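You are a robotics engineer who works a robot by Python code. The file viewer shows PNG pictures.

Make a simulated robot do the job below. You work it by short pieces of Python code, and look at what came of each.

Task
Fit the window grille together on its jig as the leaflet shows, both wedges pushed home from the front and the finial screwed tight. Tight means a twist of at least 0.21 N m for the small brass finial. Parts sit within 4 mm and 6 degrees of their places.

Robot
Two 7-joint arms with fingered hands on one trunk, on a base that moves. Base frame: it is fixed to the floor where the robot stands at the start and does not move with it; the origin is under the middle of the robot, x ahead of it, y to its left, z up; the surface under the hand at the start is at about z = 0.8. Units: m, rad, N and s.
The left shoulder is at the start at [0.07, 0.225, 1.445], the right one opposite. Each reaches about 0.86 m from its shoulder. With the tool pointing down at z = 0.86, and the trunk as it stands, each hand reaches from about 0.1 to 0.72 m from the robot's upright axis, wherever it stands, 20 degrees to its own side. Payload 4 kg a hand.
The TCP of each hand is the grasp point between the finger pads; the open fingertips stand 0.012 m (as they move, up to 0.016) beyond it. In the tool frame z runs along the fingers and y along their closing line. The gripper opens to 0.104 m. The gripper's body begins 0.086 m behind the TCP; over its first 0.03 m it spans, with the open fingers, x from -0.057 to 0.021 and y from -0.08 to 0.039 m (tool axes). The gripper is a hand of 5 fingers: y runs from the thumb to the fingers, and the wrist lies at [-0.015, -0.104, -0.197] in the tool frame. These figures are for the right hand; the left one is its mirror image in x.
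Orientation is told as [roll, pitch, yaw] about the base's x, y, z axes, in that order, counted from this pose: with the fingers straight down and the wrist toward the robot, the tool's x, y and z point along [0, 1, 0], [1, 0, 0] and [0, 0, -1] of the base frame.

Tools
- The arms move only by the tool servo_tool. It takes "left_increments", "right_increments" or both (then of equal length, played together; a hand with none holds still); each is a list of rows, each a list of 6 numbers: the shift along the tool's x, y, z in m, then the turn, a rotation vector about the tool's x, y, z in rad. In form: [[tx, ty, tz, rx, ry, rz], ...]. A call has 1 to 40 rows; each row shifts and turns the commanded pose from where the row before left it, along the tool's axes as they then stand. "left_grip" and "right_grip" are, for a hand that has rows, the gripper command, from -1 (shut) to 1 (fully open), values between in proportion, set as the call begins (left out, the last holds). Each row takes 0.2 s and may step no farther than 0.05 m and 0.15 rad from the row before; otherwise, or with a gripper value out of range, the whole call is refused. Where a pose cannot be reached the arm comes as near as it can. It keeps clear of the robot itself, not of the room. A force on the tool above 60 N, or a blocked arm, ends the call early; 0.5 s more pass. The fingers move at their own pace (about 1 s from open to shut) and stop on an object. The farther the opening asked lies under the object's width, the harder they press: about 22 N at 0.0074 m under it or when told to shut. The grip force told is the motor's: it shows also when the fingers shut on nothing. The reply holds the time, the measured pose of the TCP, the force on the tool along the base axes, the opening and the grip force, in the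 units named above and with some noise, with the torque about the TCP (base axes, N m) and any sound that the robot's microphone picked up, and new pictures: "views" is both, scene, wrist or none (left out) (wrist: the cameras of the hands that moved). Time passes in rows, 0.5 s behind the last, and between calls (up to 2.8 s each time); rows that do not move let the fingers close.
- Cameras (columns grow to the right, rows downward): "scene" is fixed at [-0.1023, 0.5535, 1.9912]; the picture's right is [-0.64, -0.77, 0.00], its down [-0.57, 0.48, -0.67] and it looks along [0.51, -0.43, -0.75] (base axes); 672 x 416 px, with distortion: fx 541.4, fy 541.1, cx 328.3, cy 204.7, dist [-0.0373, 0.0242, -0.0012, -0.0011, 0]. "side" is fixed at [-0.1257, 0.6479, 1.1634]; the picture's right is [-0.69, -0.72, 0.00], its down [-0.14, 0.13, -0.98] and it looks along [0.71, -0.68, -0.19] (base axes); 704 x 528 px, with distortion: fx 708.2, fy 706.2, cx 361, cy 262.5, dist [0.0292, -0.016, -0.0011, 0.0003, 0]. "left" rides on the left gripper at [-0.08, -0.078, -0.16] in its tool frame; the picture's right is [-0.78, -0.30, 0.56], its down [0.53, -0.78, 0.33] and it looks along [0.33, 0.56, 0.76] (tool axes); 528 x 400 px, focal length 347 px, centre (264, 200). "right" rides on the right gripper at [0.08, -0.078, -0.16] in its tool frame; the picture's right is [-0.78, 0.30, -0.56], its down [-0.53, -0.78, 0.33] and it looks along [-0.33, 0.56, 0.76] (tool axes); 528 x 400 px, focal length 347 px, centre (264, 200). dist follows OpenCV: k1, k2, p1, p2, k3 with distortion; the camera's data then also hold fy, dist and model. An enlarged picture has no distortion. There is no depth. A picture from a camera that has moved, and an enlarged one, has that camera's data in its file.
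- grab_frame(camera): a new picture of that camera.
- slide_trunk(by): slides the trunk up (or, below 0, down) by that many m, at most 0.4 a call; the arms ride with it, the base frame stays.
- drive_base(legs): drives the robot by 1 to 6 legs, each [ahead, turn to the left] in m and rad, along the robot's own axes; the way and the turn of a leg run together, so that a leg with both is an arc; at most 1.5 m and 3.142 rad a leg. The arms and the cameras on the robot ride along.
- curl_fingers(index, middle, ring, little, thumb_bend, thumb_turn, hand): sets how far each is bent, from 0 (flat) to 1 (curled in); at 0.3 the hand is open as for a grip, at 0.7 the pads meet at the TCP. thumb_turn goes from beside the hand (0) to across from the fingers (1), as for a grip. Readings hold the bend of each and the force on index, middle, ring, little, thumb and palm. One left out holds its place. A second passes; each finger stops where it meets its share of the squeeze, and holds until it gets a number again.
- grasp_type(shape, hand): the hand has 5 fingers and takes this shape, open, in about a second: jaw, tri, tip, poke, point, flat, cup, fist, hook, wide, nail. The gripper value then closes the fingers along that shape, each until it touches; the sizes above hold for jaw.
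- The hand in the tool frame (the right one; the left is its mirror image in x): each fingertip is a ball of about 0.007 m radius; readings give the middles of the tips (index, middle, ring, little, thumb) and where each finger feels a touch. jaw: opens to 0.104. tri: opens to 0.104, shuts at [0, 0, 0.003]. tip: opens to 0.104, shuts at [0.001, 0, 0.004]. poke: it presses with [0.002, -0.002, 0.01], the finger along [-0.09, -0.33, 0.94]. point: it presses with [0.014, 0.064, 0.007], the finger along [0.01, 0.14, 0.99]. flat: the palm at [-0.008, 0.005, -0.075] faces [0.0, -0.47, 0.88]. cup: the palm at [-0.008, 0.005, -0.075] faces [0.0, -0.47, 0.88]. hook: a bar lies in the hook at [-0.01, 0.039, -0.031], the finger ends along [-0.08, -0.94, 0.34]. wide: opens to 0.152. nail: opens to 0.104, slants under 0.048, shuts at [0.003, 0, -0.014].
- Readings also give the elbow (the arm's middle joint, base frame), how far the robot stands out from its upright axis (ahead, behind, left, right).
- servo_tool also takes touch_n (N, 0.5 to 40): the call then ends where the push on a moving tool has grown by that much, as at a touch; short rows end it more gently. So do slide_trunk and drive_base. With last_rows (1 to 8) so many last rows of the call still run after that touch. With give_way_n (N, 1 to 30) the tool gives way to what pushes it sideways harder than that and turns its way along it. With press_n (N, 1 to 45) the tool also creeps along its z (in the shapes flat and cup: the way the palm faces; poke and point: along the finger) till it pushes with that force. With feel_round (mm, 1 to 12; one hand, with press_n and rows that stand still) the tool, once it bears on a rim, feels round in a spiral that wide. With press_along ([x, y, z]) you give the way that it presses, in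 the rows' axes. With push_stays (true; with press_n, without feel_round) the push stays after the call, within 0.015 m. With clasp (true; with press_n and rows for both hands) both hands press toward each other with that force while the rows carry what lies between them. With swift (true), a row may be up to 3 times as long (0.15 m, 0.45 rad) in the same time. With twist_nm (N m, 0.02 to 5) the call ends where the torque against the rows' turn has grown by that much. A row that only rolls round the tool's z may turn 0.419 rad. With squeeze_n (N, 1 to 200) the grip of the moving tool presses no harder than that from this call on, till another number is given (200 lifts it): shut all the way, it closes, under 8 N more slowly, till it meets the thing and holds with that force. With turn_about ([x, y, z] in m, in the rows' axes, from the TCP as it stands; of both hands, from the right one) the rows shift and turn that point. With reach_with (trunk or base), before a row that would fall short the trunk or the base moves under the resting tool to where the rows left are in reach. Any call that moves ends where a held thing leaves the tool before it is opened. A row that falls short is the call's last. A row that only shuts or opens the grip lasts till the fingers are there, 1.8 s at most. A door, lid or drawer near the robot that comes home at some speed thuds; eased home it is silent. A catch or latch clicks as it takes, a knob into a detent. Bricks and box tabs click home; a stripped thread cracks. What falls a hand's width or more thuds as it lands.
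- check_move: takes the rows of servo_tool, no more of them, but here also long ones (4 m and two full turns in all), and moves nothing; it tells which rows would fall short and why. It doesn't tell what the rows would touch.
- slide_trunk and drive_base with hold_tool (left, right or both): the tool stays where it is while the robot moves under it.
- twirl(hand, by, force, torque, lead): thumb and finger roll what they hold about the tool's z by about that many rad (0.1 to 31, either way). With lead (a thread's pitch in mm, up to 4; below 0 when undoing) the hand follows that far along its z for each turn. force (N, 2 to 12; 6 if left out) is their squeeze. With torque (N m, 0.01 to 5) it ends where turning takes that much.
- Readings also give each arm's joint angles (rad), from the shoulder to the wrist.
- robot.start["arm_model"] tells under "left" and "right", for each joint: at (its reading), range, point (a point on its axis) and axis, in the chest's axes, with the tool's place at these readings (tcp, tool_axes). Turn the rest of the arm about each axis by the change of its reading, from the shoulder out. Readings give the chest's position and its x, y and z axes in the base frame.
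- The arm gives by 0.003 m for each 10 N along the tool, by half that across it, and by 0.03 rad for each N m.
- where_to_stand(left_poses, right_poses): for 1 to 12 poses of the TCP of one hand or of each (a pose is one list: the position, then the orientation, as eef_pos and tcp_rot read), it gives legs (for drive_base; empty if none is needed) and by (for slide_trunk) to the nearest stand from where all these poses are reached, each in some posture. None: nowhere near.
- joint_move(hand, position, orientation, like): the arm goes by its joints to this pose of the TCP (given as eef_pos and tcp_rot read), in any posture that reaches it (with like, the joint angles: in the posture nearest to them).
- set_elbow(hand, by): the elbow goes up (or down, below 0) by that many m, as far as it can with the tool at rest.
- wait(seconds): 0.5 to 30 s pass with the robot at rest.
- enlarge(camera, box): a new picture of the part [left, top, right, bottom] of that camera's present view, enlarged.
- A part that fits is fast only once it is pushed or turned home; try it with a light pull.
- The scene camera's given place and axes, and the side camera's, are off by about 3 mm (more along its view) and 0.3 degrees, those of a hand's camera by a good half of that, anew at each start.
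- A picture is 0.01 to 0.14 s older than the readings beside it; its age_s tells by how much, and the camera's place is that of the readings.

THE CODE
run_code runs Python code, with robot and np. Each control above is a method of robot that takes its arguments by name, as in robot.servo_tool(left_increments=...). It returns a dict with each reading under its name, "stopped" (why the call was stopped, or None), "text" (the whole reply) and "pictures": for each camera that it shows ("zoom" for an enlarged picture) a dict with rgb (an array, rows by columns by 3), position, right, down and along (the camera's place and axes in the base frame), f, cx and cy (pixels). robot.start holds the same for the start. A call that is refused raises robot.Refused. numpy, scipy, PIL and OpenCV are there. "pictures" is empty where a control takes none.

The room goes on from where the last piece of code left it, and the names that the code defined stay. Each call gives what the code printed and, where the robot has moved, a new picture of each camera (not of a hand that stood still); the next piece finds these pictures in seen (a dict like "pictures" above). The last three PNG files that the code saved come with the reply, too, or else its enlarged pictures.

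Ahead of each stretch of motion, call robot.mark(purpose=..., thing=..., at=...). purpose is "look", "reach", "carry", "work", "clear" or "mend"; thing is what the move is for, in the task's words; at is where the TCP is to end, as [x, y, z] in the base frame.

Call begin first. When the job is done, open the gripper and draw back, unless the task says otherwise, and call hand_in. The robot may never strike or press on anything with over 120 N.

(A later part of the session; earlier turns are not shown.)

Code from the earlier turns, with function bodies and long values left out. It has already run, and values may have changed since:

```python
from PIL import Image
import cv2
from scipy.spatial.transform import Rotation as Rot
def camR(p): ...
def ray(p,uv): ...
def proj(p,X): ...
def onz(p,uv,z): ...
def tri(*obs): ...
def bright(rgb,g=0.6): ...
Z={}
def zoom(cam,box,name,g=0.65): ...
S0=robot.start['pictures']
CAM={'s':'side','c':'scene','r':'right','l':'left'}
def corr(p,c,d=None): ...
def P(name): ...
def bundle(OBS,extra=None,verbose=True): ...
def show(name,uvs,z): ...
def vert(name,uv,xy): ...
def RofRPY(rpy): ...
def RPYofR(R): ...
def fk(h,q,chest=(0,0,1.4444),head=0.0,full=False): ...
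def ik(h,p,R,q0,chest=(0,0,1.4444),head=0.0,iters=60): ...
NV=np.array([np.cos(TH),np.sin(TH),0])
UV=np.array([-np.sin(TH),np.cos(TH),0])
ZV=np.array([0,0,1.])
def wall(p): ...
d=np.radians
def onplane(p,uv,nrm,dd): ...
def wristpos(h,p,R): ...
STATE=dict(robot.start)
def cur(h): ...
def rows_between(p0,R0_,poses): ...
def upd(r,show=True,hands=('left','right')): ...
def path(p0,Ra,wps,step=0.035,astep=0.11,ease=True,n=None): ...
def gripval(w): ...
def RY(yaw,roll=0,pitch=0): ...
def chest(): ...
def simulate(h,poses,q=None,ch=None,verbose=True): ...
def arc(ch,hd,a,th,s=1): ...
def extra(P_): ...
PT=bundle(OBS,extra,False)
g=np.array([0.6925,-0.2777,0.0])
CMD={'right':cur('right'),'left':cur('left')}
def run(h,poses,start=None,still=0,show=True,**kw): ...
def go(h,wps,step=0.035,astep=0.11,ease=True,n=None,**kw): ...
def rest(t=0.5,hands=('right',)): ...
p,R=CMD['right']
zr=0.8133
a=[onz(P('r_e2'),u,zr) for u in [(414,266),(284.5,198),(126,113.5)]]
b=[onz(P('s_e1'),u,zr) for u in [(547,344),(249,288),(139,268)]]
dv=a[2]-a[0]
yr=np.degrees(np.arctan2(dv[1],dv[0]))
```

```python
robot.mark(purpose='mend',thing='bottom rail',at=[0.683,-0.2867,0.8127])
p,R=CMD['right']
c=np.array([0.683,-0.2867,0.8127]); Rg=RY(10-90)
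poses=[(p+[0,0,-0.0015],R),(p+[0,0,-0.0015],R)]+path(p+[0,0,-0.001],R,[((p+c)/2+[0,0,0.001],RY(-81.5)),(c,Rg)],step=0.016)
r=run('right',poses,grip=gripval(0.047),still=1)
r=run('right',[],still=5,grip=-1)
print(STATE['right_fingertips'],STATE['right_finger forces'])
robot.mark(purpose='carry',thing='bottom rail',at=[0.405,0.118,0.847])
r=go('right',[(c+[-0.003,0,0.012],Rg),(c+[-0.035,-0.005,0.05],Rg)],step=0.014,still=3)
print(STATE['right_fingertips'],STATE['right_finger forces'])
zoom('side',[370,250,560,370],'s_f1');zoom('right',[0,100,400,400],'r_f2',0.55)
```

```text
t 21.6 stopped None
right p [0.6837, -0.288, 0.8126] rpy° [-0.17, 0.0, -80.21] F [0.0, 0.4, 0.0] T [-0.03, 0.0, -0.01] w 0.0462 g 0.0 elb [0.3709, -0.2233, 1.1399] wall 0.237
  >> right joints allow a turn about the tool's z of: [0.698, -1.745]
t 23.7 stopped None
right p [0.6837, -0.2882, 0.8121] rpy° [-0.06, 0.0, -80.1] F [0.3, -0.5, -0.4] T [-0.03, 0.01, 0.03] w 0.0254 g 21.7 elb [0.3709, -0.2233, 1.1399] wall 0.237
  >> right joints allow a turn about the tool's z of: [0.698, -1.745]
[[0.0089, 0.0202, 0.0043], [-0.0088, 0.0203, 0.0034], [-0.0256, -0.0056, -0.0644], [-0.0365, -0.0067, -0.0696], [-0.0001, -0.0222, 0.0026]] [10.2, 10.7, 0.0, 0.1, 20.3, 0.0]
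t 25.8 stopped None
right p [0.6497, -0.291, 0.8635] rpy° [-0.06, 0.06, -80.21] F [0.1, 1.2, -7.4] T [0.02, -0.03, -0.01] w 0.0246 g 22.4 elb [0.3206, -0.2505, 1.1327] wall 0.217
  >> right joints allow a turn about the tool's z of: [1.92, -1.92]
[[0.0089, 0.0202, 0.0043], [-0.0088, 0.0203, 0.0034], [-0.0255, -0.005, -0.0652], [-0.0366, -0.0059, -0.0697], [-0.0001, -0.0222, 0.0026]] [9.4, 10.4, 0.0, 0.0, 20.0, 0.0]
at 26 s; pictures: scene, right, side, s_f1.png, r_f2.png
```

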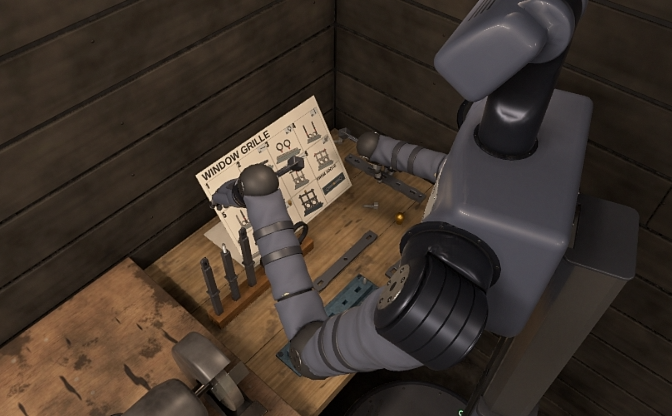

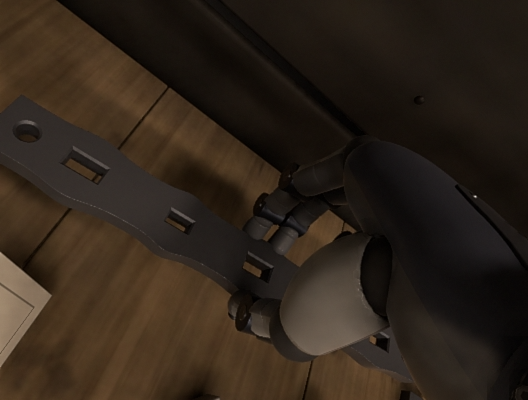

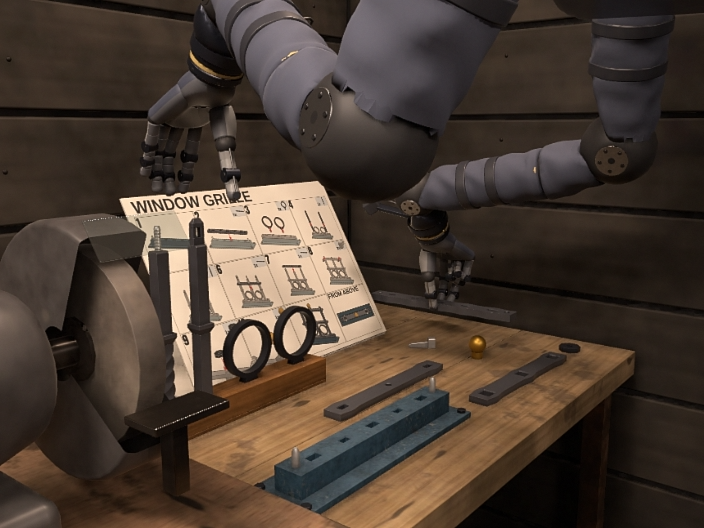

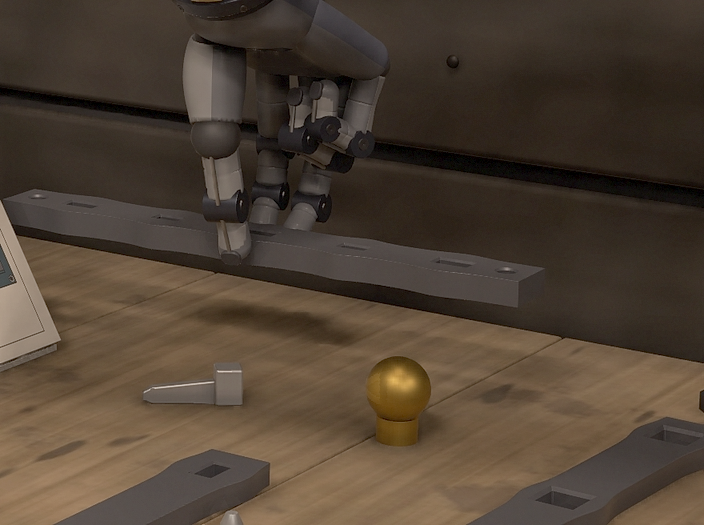

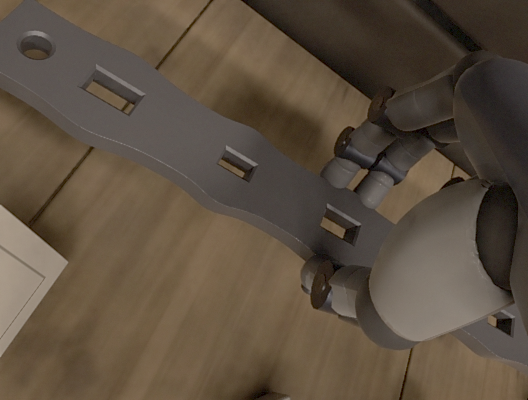

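```python
CAMT={}
for h in ('left','right'):
    p=np.array(robot.start[h+'_eef_pos']);R=RofRPY(robot.start[h+'_tcp_rot']);c=S0[h]
    CAMT[h]=(R.T@(c['position']-p),camR(c)@R)
print(CAMT)
def tool_of(name):
    h=CAM[name[0]]; c=Z[name]; t,M=CAMT[h]
    R=Rot.from_matrix(camR(c).T@M).as_matrix(); return np.array(c['position'])-R@t,R
pt,Rt=tool_of('r_f2'); print(pt,np.degrees(RPYofR(Rt)))
for a,b in [((36,46),(37,196)),((112.5,90),(83,205.5)),((238,162.5),(168,218)),((341,225),(261,232))]:
    X,e=tri((P('r_f2'),a),(P('s_f1'),b)); print(Rt.T@(X-pt),e)
print([Rt.T@(onz(P('s_f1'),u,pt[2]+0.001)-pt) for u in [(37,196),(507,269)]])
JC=np.array([0.4054,0.118,0.835])
wps=[([0.56,-0.255,0.89],RY(-62)),([0.455,-0.09,0.897],RY(-20)),([JC[0]+0.002,JC[1]-0.01,0.888],RY(8)),([JC[0],JC[1],0.876],RY(8.45))]
poses=path(*CMD['right'],wps,step=0.03,astep=0.09)
simulate('right',poses)
print(robot.check_move(right_increments=rows_between(*CMD['right'],poses))['text'],len(poses))
```

```text
{'left': (array([-0.0811, -0.0796, -0.1608]), array([[-0.7761, -0.2974,  0.5561],
       [ 0.5355, -0.7765,  0.3323],
       [ 0.3328,  0.5556,  0.7619]])), 'right': (array([ 0.079 , -0.078 , -0.1604]), array([[-0.7767,  0.2954, -0.5563],
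       [-0.5339, -0.7774,  0.3326],
       [-0.3343,  0.5553,  0.7615]]))}
[ 0.6492 -0.2919  0.8625] [ -0.066   -0.0255 -80.172 ]
[ 0.1253 -0.0024 -0.0009] [0.8, 0.8]
[ 0.0993 -0.0009  0.0006] [0.3, 0.3]
[ 0.0497 -0.0008 -0.0004] [0.8, 0.8]
[-0.001  -0.0007 -0.0006] [0.2, 0.2]
[array([ 0.1253, -0.0038, -0.0011]), array([-0.1244,  0.0026, -0.0009])]
0 [ 0.637 -0.289  0.867] q [-0.11  0.35  0.17  1.44 -0.28 -1.46  1.71] e0.0000 elb [ 0.306 -0.258  1.136] wall 0.212
3 [ 0.567 -0.26   0.889] q [-0.39  0.34  0.12  1.79 -0.29 -1.43  1.63] e0.0000 elb [ 0.228 -0.291  1.15 ] wall 0.190
6 [ 0.519 -0.213  0.894] q [-0.55  0.34 -0.01  1.95 -0.37 -1.35  1.59] e0.0000 elb [ 0.187 -0.309  1.169] wall 0.178
9 [ 0.482 -0.152  0.896] q [-0.6   0.34 -0.19  2.03 -0.49 -1.28  1.53] e0.0000 elb [ 0.171 -0.314  1.177] wall 0.176
12 [ 0.452 -0.083  0.897] q [-0.58  0.33 -0.38  2.04 -0.6  -1.24  1.44] e0.0000 elb [ 0.171 -0.306  1.172] wall 0.184
15 [0.429 0.005 0.896] q [-0.47  0.24 -0.57  1.97 -0.7  -1.25  1.34] e0.0000 elb [ 0.179 -0.267  1.15 ] wall 0.222
18 [0.411 0.093 0.89 ] q [-0.34  0.14 -0.72  1.84 -0.73 -1.23  1.22] e0.0000 elb [ 0.195 -0.218  1.13 ] wall 0.268
20 [0.405 0.118 0.876] q [-0.3   0.1  -0.75  1.75 -0.74 -1.19  1.22] e0.0000 elb [ 0.201 -0.2    1.126] wall 0.284
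every row is in reach
right fingertips at the last pose, as now bent (base frame): [[0.424, 0.13, 0.872], [0.426, 0.112, 0.872], [0.404, 0.093, 0.941], [0.405, 0.081, 0.946], [0.384, 0.115, 0.873]] 21
at 26 s; pictures: scene, side
```

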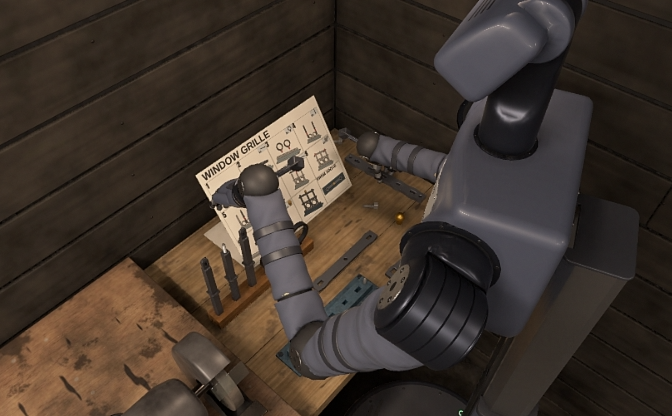

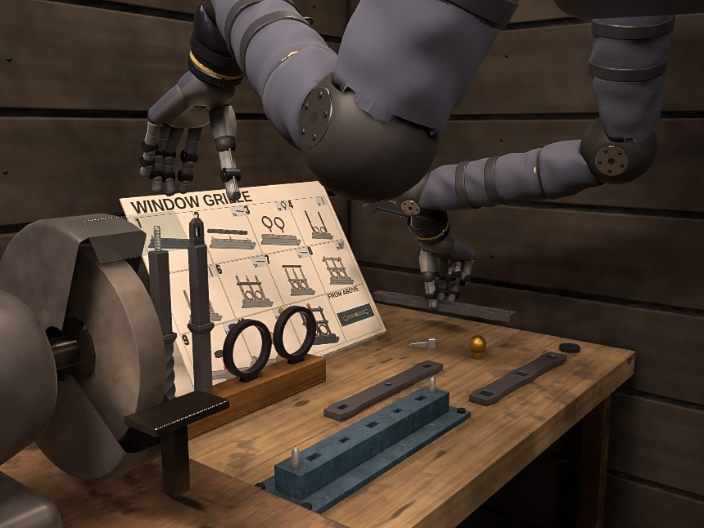

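```python
wps=[([0.56,-0.255,0.89],RY(-62)),([0.455,-0.09,0.897],RY(-20)),([JC[0]+0.002,JC[1]-0.01,0.886],RY(7)),([JC[0],JC[1]+0.0005,0.872],RY(7.5))]
r=go('right',wps,step=0.03,astep=0.09,still=3)
zoom('side',[255,395,375,485],'s_g1');zoom('side',[375,335,495,425],'s_g2');zoom('right',[0,80,200,260],'r_g3',0.55)
```

```text
t 31.0 stopped None
right p [0.4057, 0.1189, 0.8729] rpy° [-0.06, 0.11, 7.62] F [-0.4, 0.5, -6.5] T [-0.01, 0.0, 0.03] w 0.023 g 21.7 elb [0.2237, -0.207, 1.1229] wall 0.274
  >> right joints allow a turn about the tool's z of: [0.524, -1.92]
at 31 s; pictures: scene, right, side, s_g1.png, s_g2.png, r_g3.png
```

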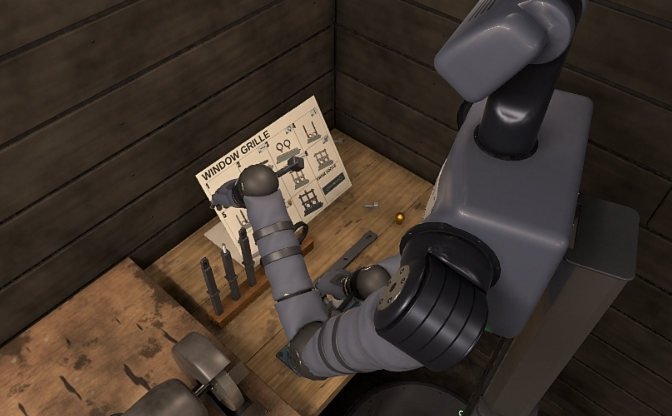

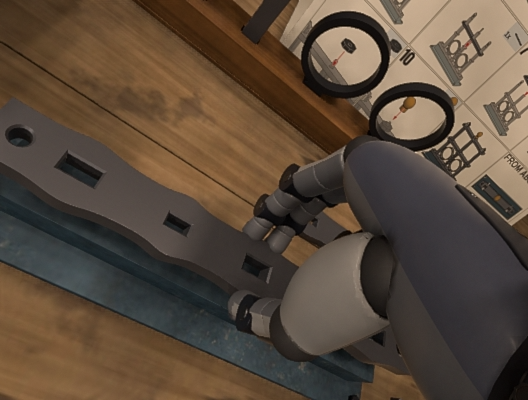

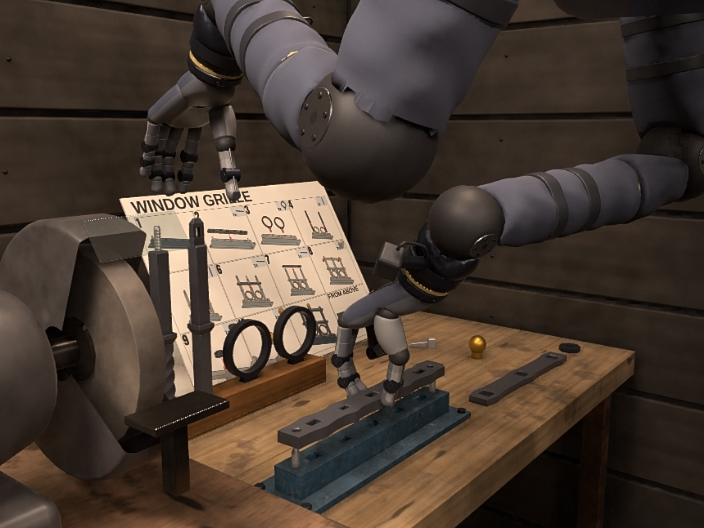

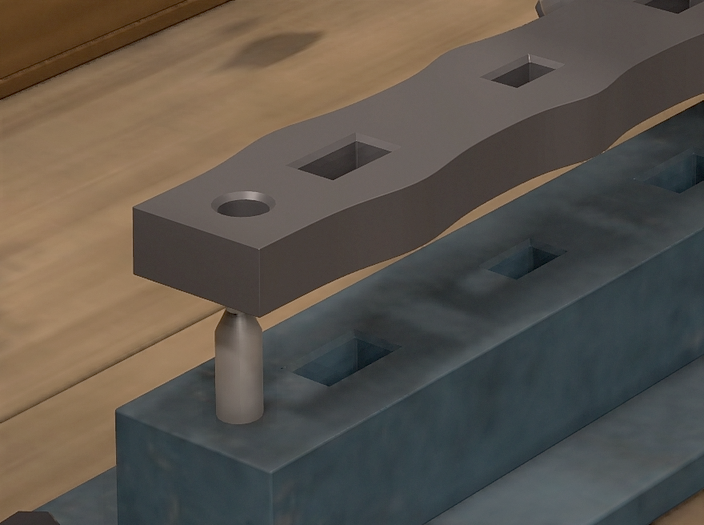

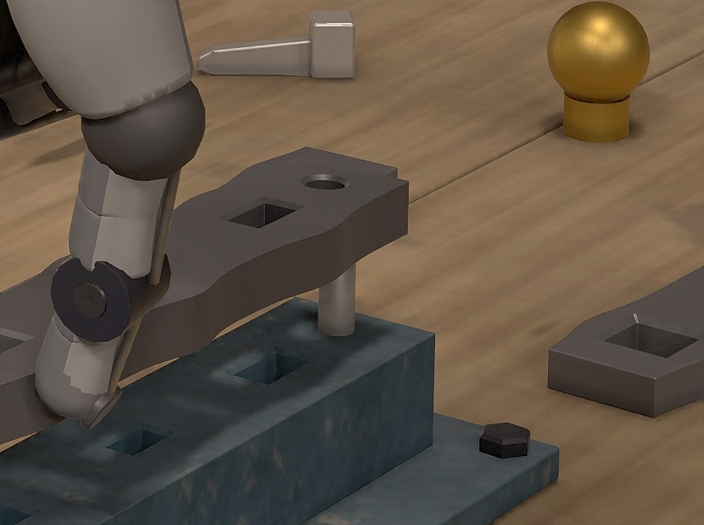

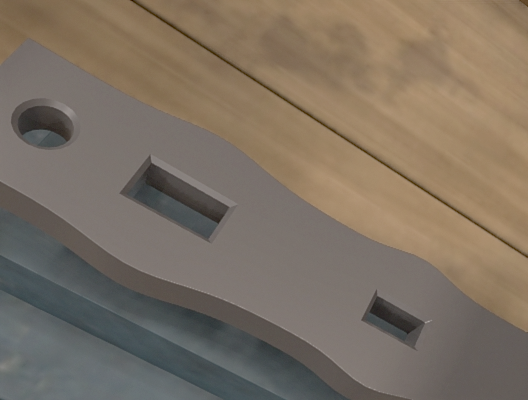

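```python
def nu(X): X=np.array(X); return np.round(np.array([X@NV,X@UV,X[2]]),4)
zj=PT['jR'][2]
pinL=onz(P('s_g1'),(239.5,415),zj); pinR=onz(P('s_g2'),(336.5,330),zj)
print('pins',nu(pinL),nu(pinR),np.linalg.norm(pinL-pinR),nu(PT['pinR']))
HL,e=tri((P('s_g1'),(243.5,204)),(P('r_g3'),(46,123.5)));print('hole L',nu(HL),e)
H2,e=tri((P('s_g1'),(344,156.5)),(P('r_g3'),(179,199)));print('rect L',nu(H2),e)
H3,e=tri((P('s_g1'),(523,71)),(P('r_g3'),(396,320)));print('ring L',nu(H3),e)
o,dr=ray(P('s_g2'),(326,182))
for z in (0.871,0.872,0.873,0.874,0.875):
    X=onz(P('s_g2'),(326,182),z); print(z,nu(X),np.linalg.norm(X-HL),nu(onz(P('s_g1'),(243.5,204),z)))
zoom('right',[285,0,465,160],'r_rings',0.55);zoom('right',[300,310,420,400],'r_g4',0.55)
```

```text
pins [0.4186 0.1829 0.8352] [ 0.4189 -0.0699  0.8352] 0.2527583987252717 [ 0.4186 -0.0693  0.8544]
hole L [0.4151 0.1843 0.8744] [0.3, 0.3]
rect L [0.4156 0.1585 0.8737] [0.4, 0.4]
ring L [0.4167 0.1084 0.8727] [0.4, 0.4]
0.871 [ 0.4177 -0.0625  0.871 ] 0.24687819120960874 [0.4208 0.1787 0.871 ]
0.872 [ 0.4162 -0.0601  0.872 ] 0.2443835439819152 [0.4193 0.1803 0.872 ]
0.873 [ 0.4147 -0.0576  0.873 ] 0.24190220158993997 [0.4177 0.1819 0.873 ]
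0.874 [ 0.4132 -0.0551  0.874 ] 0.239434577681725 [0.4162 0.1836 0.874 ]
0.875 [ 0.4116 -0.0527  0.875 ] 0.2369811007989008 [0.4146 0.1852 0.875 ]
at 31 s; pictures: r_rings.png, r_g4.png
```

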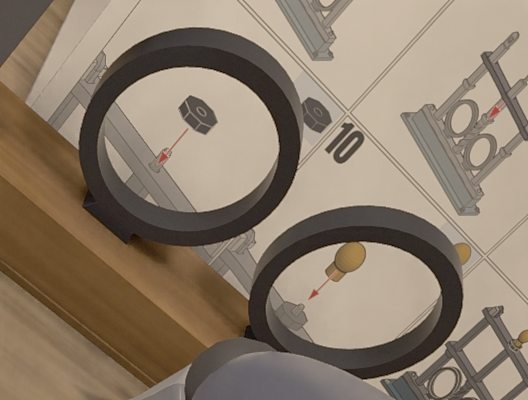

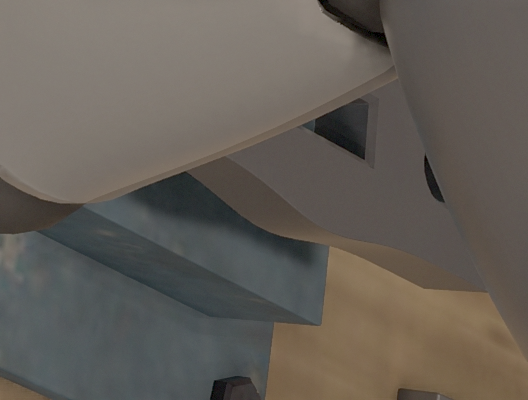

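```python
def adj(h,dn=0,du=0,dz=0,rn=0,ru=0,rz=0,about=None,base=None):
    p,R=base or CMD[h]; Q=Rot.from_rotvec(np.radians(rn*NV+ru*UV+rz*ZV)).as_matrix()
    a=p if about is None else np.array(about)
    return (a+Q@(p-a)+dn*NV+du*UV+dz*ZV, Q@R)
r=run('right',[adj('right',0.0005,-0.0015,-0.002,rn=-1.3,rz=-1.35),adj('right',0.0005,-0.0015,-0.004,rn=-1.3,rz=-1.35)],still=2)
zoom('side',[255,395,375,485],'s_g1');zoom('side',[375,335,495,425],'s_g2');zoom('right',[0,80,200,260],'r_g3',0.55)
```

```text
t 32.0 stopped None
right p [0.405, 0.1173, 0.8686] rpy° [-1.26, 0.23, 6.02] F [-0.2, 0.1, -7.7] T [0.03, -0.02, 0.03] w 0.023 g 22.4 elb [0.2271, -0.1981, 1.1233] wall 0.283
  >> right joints allow a turn about the tool's z of: [0.524, -5.411]
at 32 s; pictures: scene, right, side, s_g1.png, s_g2.png, r_g3.png
```

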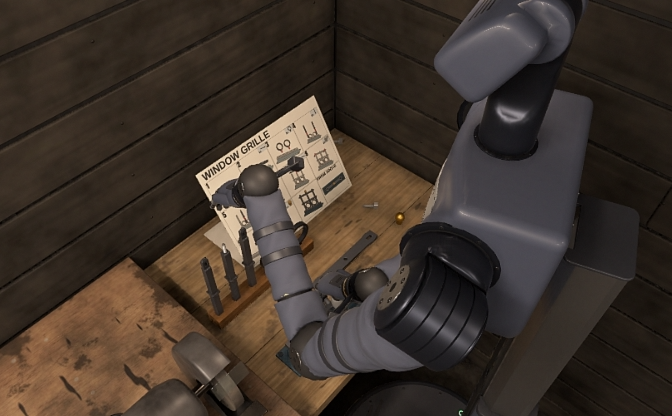

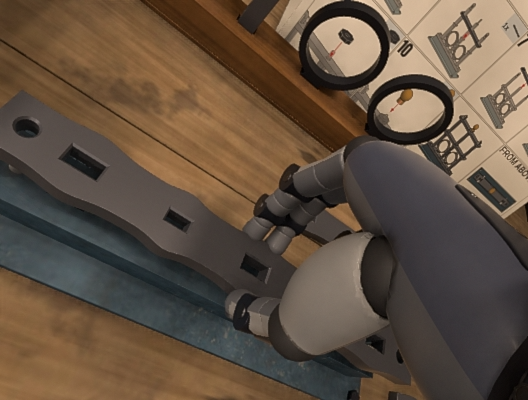

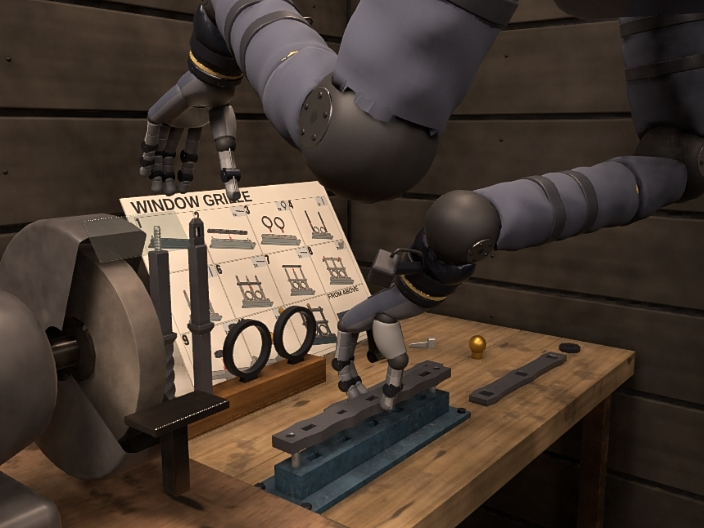

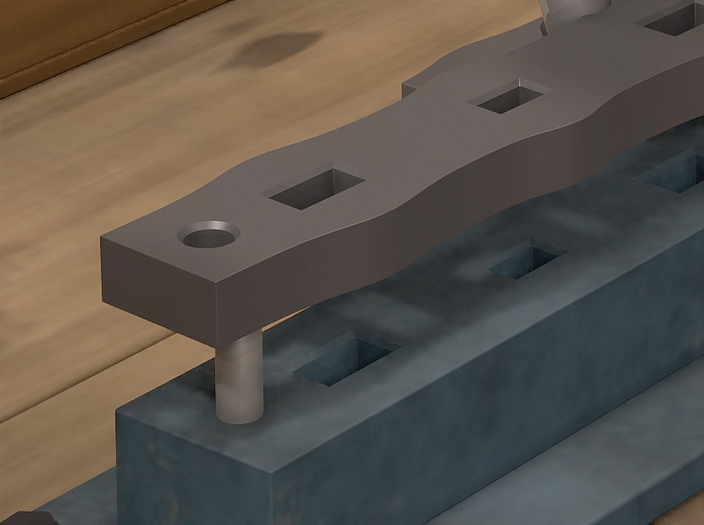

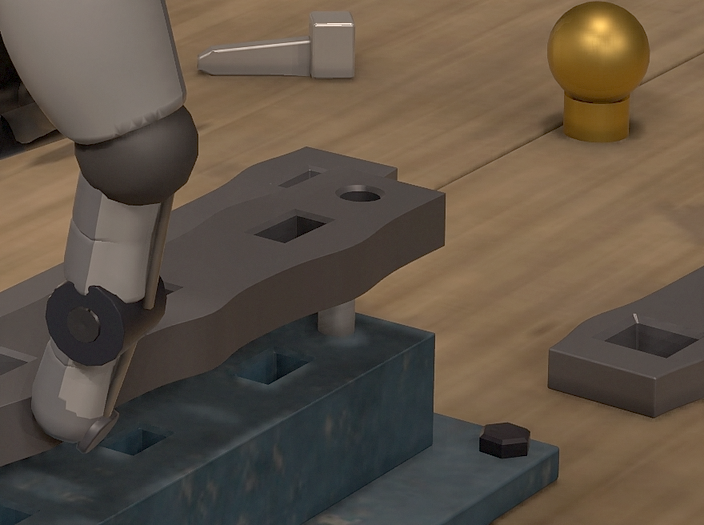

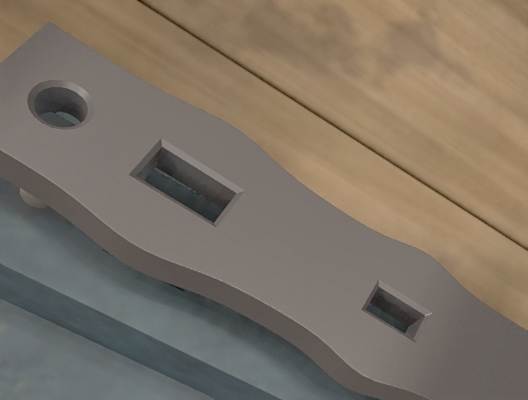

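```python
r=rest(1.0); print(STATE['right_fingertips'],STATE['right_finger forces'])
zoom('side',[255,395,375,485],'s_g1');zoom('side',[375,335,495,425],'s_g2');zoom('right',[0,80,200,260],'r_g3',0.55)
```

```text
t 33.0 stopped None
right p [0.4051, 0.1175, 0.8688] rpy° [-1.26, 0.23, 6.02] F [0.5, 0.4, -6.6] T [0.0, 0.0, -0.01] w 0.023 g 21.8 elb [0.2254, -0.1986, 1.1214] wall 0.282
[[0.008, 0.0196, 0.0039], [-0.0076, 0.0199, 0.0052], [-0.0255, -0.0043, -0.0647], [-0.0366, -0.0059, -0.0697], [0.0008, -0.0219, 0.0035]] [10.0, 10.9, 0.0, 0.1, 19.9, 0.1]
at 33 s; pictures: scene, side, s_g1.png, s_g2.png, r_g3.png
```

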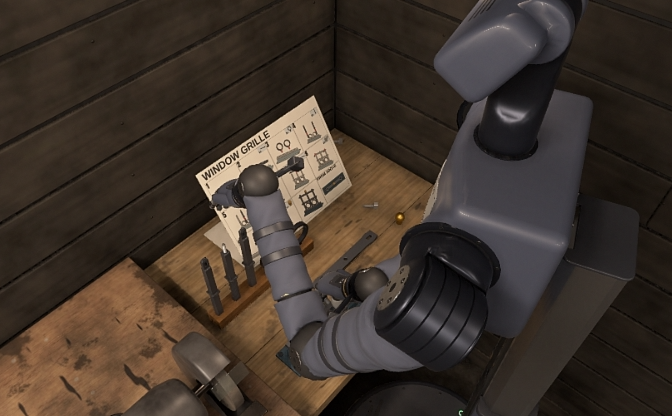

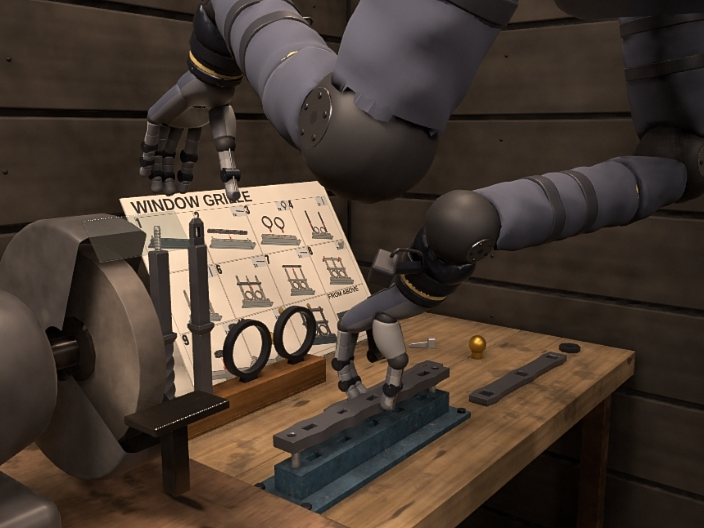

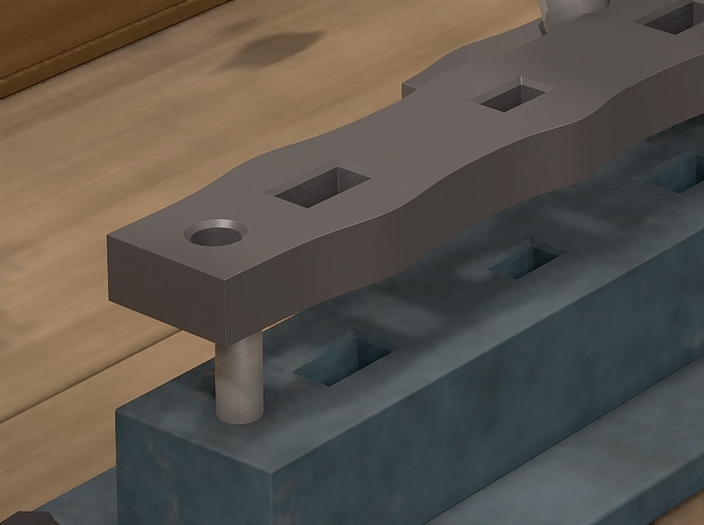

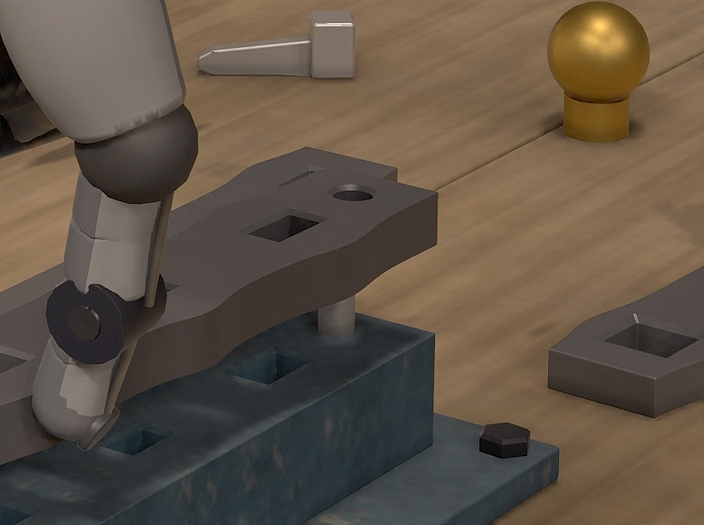

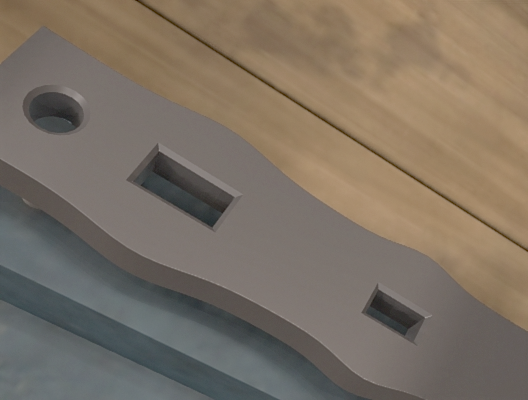

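```python
def gray(p): return cv2.cvtColor(np.asarray(p['rgb']).astype('uint8'),cv2.COLOR_RGB2GRAY).astype(np.float32)
def mktpl(name,uv,hw,hh):
    g=gray(Z[name]); u,v=int(round(uv[0])),int(round(uv[1])); return g[v-hh:v+hh+1,u-hw:u+hw+1].copy(),(hw+uv[0]-u,hh+uv[1]-v)
def track(p,t,near=None,rad=80):
    m=cv2.matchTemplate(gray(p),t[0],cv2.TM_CCOEFF_NORMED)
    if near is not None:
        yy,xx=np.mgrid[:m.shape[0],:m.shape[1]]; m=np.where(np.hypot(xx+t[1][0]-near[0],yy+t[1][1]-near[1])<rad,m,-1)
    v,u=np.unravel_index(m.argmax(),m.shape); return (u+t[1][0],v+t[1][1]),round(float(m.max()),2)
def zq(cam,box,name):
    Z[name]=robot.enlarge(camera=cam,box=[int(b) for b in box])['pictures']['zoom']; return Z[name]
tL=mktpl('s_g1',(216,233.5),42,22);tR=mktpl('s_g2',(352,192),30,15);tH=mktpl('r_g3',(56.5,109),40,34)
def railmeas():
    a,_=track(zq('side',[255,395,375,485],'s_g1'),tL,(230,230));b,_=track(zq('side',[375,335,495,425],'s_g2'),tR,(345,192),45);c,_=track(zq('right',[0,80,200,260],'r_g3'),tH)
    HL,e=tri((P('s_g1'),a),(P('r_g3'),c)); o,dr=ray(P('s_g2'),b)
    t=np.roots([1,2*dr@(o-HL),(o-HL)@(o-HL)-0.2527**2]).max(); HR=o+t*dr
    print(a,b,c,'L',nu(HL)-nu(pinL),e,'R',nu(HR)-nu(pinR)); return HL,HR
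for i in range(6):
    upd(robot.wait(seconds=0.6),False); HL,HR=railmeas()
```

```text
(np.int64(216), np.float64(232.5)) (np.int64(352), np.int64(193)) (np.float64(56.5), np.int64(108)) L [ 0.0049 -0.0008  0.031 ] [0.4, 0.4] R [-0.0029 -0.0005  0.0315]
(np.int64(216), np.float64(232.5)) (np.int64(352), np.int64(193)) (np.float64(56.5), np.int64(109)) L [ 0.0048 -0.0007  0.031 ] [0.4, 0.4] R [-0.0029 -0.0005  0.0315]
(np.int64(252), np.float64(240.5)) (np.int64(322), np.int64(187)) (np.float64(393.5), np.int64(325)) L [ 0.037  -0.0752 -0.0108] [22.2, 22.2] R [ 0.0505 -0.0745  0.0012]
(np.int64(244), np.float64(235.5)) (np.int64(330), np.int64(189)) (np.float64(40.5), np.int64(130)) L [-0.001  -0.0014  0.0319] [0.4, 0.4] R [ 0.0031 -0.0012  0.031 ]
(np.int64(236), np.float64(235.5)) (np.int64(336), np.int64(190)) (np.float64(44.5), np.int64(123)) L [ 0.0007 -0.0011  0.0315] [0.3, 0.3] R [ 0.0014 -0.001   0.0312]
(np.int64(224), np.float64(231.5)) (np.int64(346), np.int64(194)) (np.float64(51.5), np.int64(113)) L [ 0.0032 -0.0009  0.0316] [0.4, 0.4] R [-0.0013 -0.0007  0.0309]
at 37 s; pictures: scene, side, 131_zoom.png, 132_zoom.png, 133_zoom.png
```

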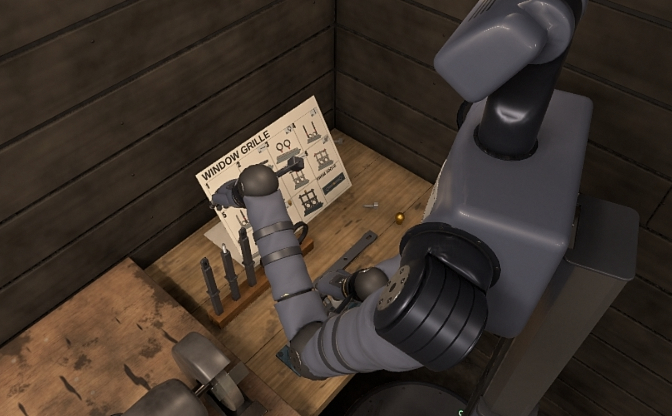

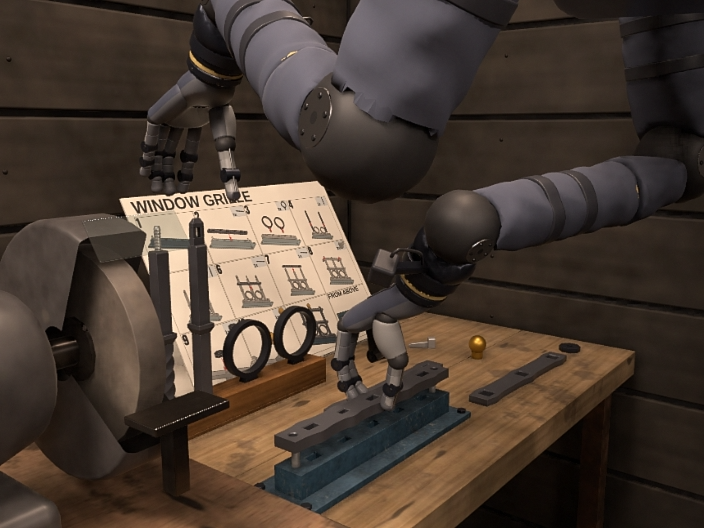

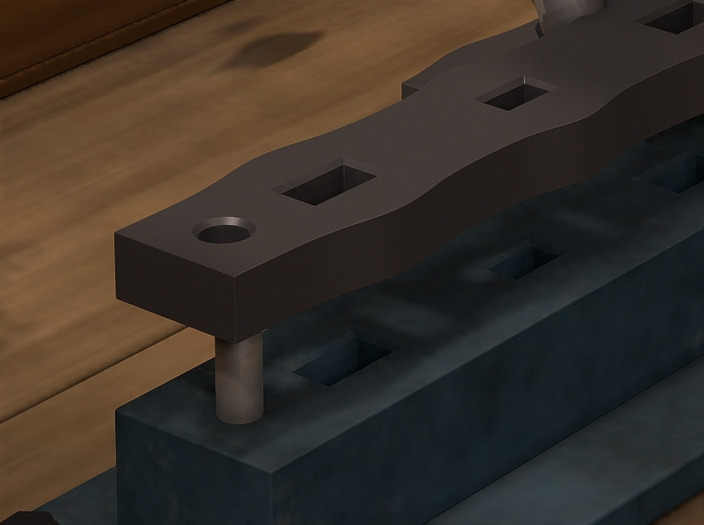

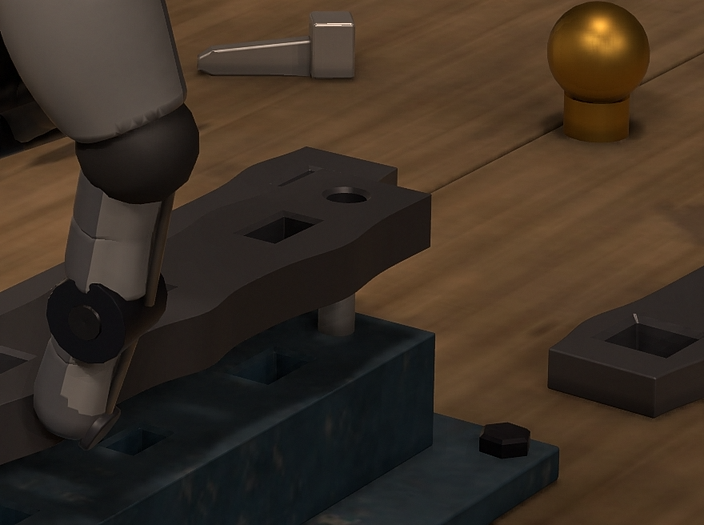

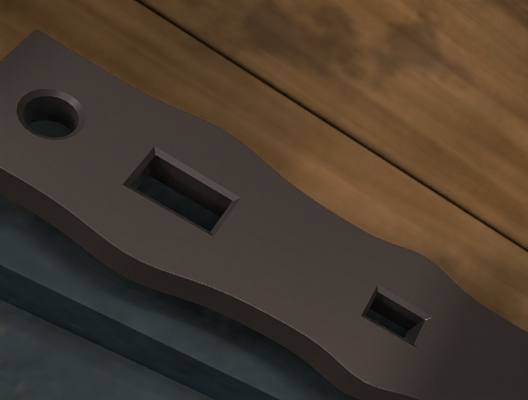

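```python
b=adj('right',-0.001,0.0009,0,rz=0.15)
zs=[-0.0005,-0.001,-0.0018,-0.0026,-0.0036,-0.005,-0.007,-0.0095,-0.012,-0.015,-0.0175,-0.0195,-0.021,-0.0225]
r=run('right',[(b[0]+[0,0,z],b[1]) for z in zs],touch_n=7)
zoom('side',[255,395,375,485],'s_g1');zoom('side',[375,335,495,425],'s_g2')
```

```text
t 39.6 stopped None
right p [0.4056, 0.1176, 0.8479] rpy° [-1.03, -0.06, 6.25] F [2.3, 0.8, -3.5] T [0.01, -0.03, 0.04] w 0.0225 g 22.0 elb [0.2282, -0.1973, 1.1191] wall 0.283
  >> right joints allow a turn about the tool's z of: [0.524, -1.92]
at 40 s; pictures: scene, right, side, s_g1.png, s_g2.png
```

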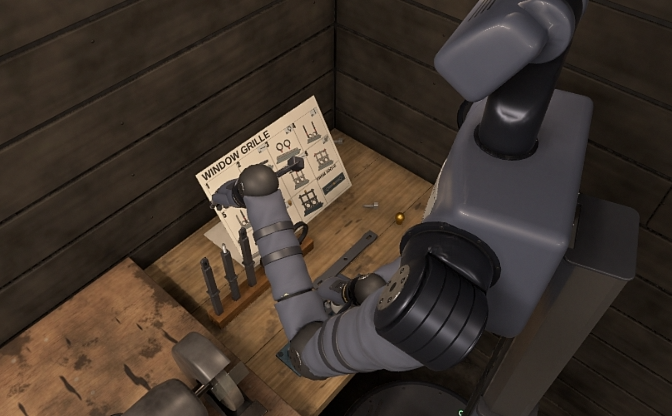

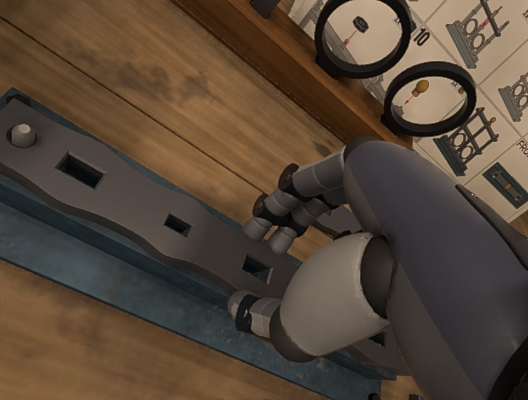

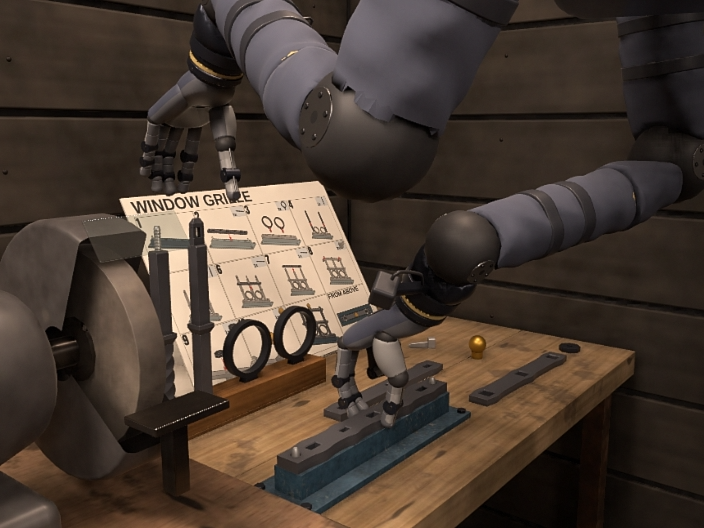

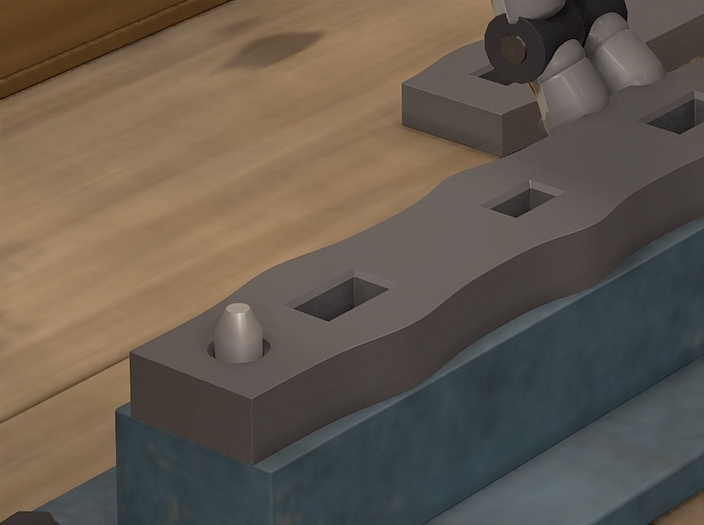

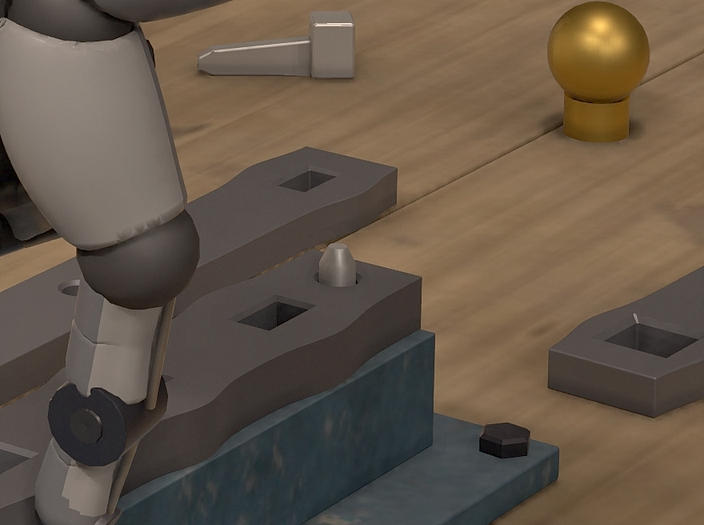

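```python
robot.mark(purpose='work',thing='bottom rail',at=[0.4056,0.1176,0.8465])
r=run('right',[adj('right',0.0004,0,-0.0015),adj('right',0.0004,0,-0.003)],still=1)
zoom('right',[0,80,200,260],'r_h1',0.55);zq('right',[130,170,300,300],'r_h2');zq('side',[255,395,375,485],'s_h1');zq('side',[375,335,495,425],'s_h2')
robot.mark(purpose='clear',thing='bottom rail',at=[0.43,-0.19,0.94])
p,R=CMD['right']
poses=[(p+[0,0,0.002],R),(p+[0,0,0.003],R)]+path(p+[0,0,0.003],R,[(p+[0,-0.004,0.04],R),([0.42,-0.03,0.925],RY(7)),([0.43,-0.19,0.94],RY(6))],step=0.04)
r=run('right',poses,grip=gripval(0.056))
c,hd=chest()
ql=np.array(STATE['left_joint angles']);qr=np.array(STATE['right_joint angles'])
for s in np.linspace(0,1,4):
    cc=arc(c,hd,-0.105,-0.459,s)
    ql,e,pl=ik('left',*cur('left'),ql,*cc);qr,e2,pr=ik('right',*cur('right'),qr,*cc)
    print(np.round(cc[0],3),np.round(ql,2),np.round(pl[3],3),'|',np.round(qr,2),np.round(pr[3],3),round(wall(pr[3]),3))
zoom('side',[255,370,485,510],'s_h3')
Image.fromarray(bright(Z['r_h2']['rgb'],0.55)).save('r_h2.png')
```

```text
t 40.5 stopped None
right p [0.406, 0.1177, 0.8469] rpy° [-0.97, 0.0, 6.3] F [0.7, -1.2, 4.2] T [0.02, -0.03, 0.04] w 0.0226 g 22.1 elb [0.2282, -0.1973, 1.1191] wall 0.283
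  >> right joints allow a turn about the tool's z of: [0.524, -1.92]
t 43.3 stopped stopped in row 12 (right hand): the arm was blocked (forearm on something outside); the commanded pose is now the measured one
right p [0.4241, -0.1129, 0.9369] rpy° [0.63, 0.17, 6.07] F [-0.3, -0.8, 0.9] T [-0.03, 0.01, 0.02] w 0.0558 g 0.1 elb [0.2488, -0.416, 1.2562] wall 0.064
  >> right joints allow a turn about the tool's z of: [1.745, -1.222] | the right forearm leant on something, up to 44 N | stops so far: 1 | stopped in row 12 (right hand): the arm was blocked (forearm on something outside); the commanded pose is now the measured one
[0.103 0.026 1.444] [ 0.47 -0.07 -0.68  1.67  0.08 -1.45  0.29] [0.226 0.299 1.158] | [-0.7   0.83 -0.52  2.24 -0.5  -1.08  1.51] [ 0.251 -0.417  1.257] 0.063
[0.071 0.013 1.444] [ 0.47  0.04 -0.55  1.69  0.11 -1.45  0.3 ] [0.227 0.301 1.158] | [-0.4   0.76 -0.62  2.17 -0.31 -1.1   1.25] [ 0.195 -0.414  1.21 ] 0.074
[0.037 0.005 1.444] [ 0.47  0.15 -0.42  1.7   0.15 -1.44  0.31] [0.227 0.303 1.16 ] | [-0.13  0.64 -0.72  2.05 -0.16 -1.12  1.04] [ 0.149 -0.396  1.173] 0.099
[0.002 0.002 1.444] [ 0.44  0.26 -0.29  1.7   0.18 -1.43  0.32] [0.226 0.306 1.163] | [ 0.1   0.51 -0.81  1.89 -0.05 -1.11  0.86] [ 0.114 -0.37   1.151] 0.129
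at 43 s; pictures: scene, right, side, r_h1.png, s_h3.png, r_h2.png
```

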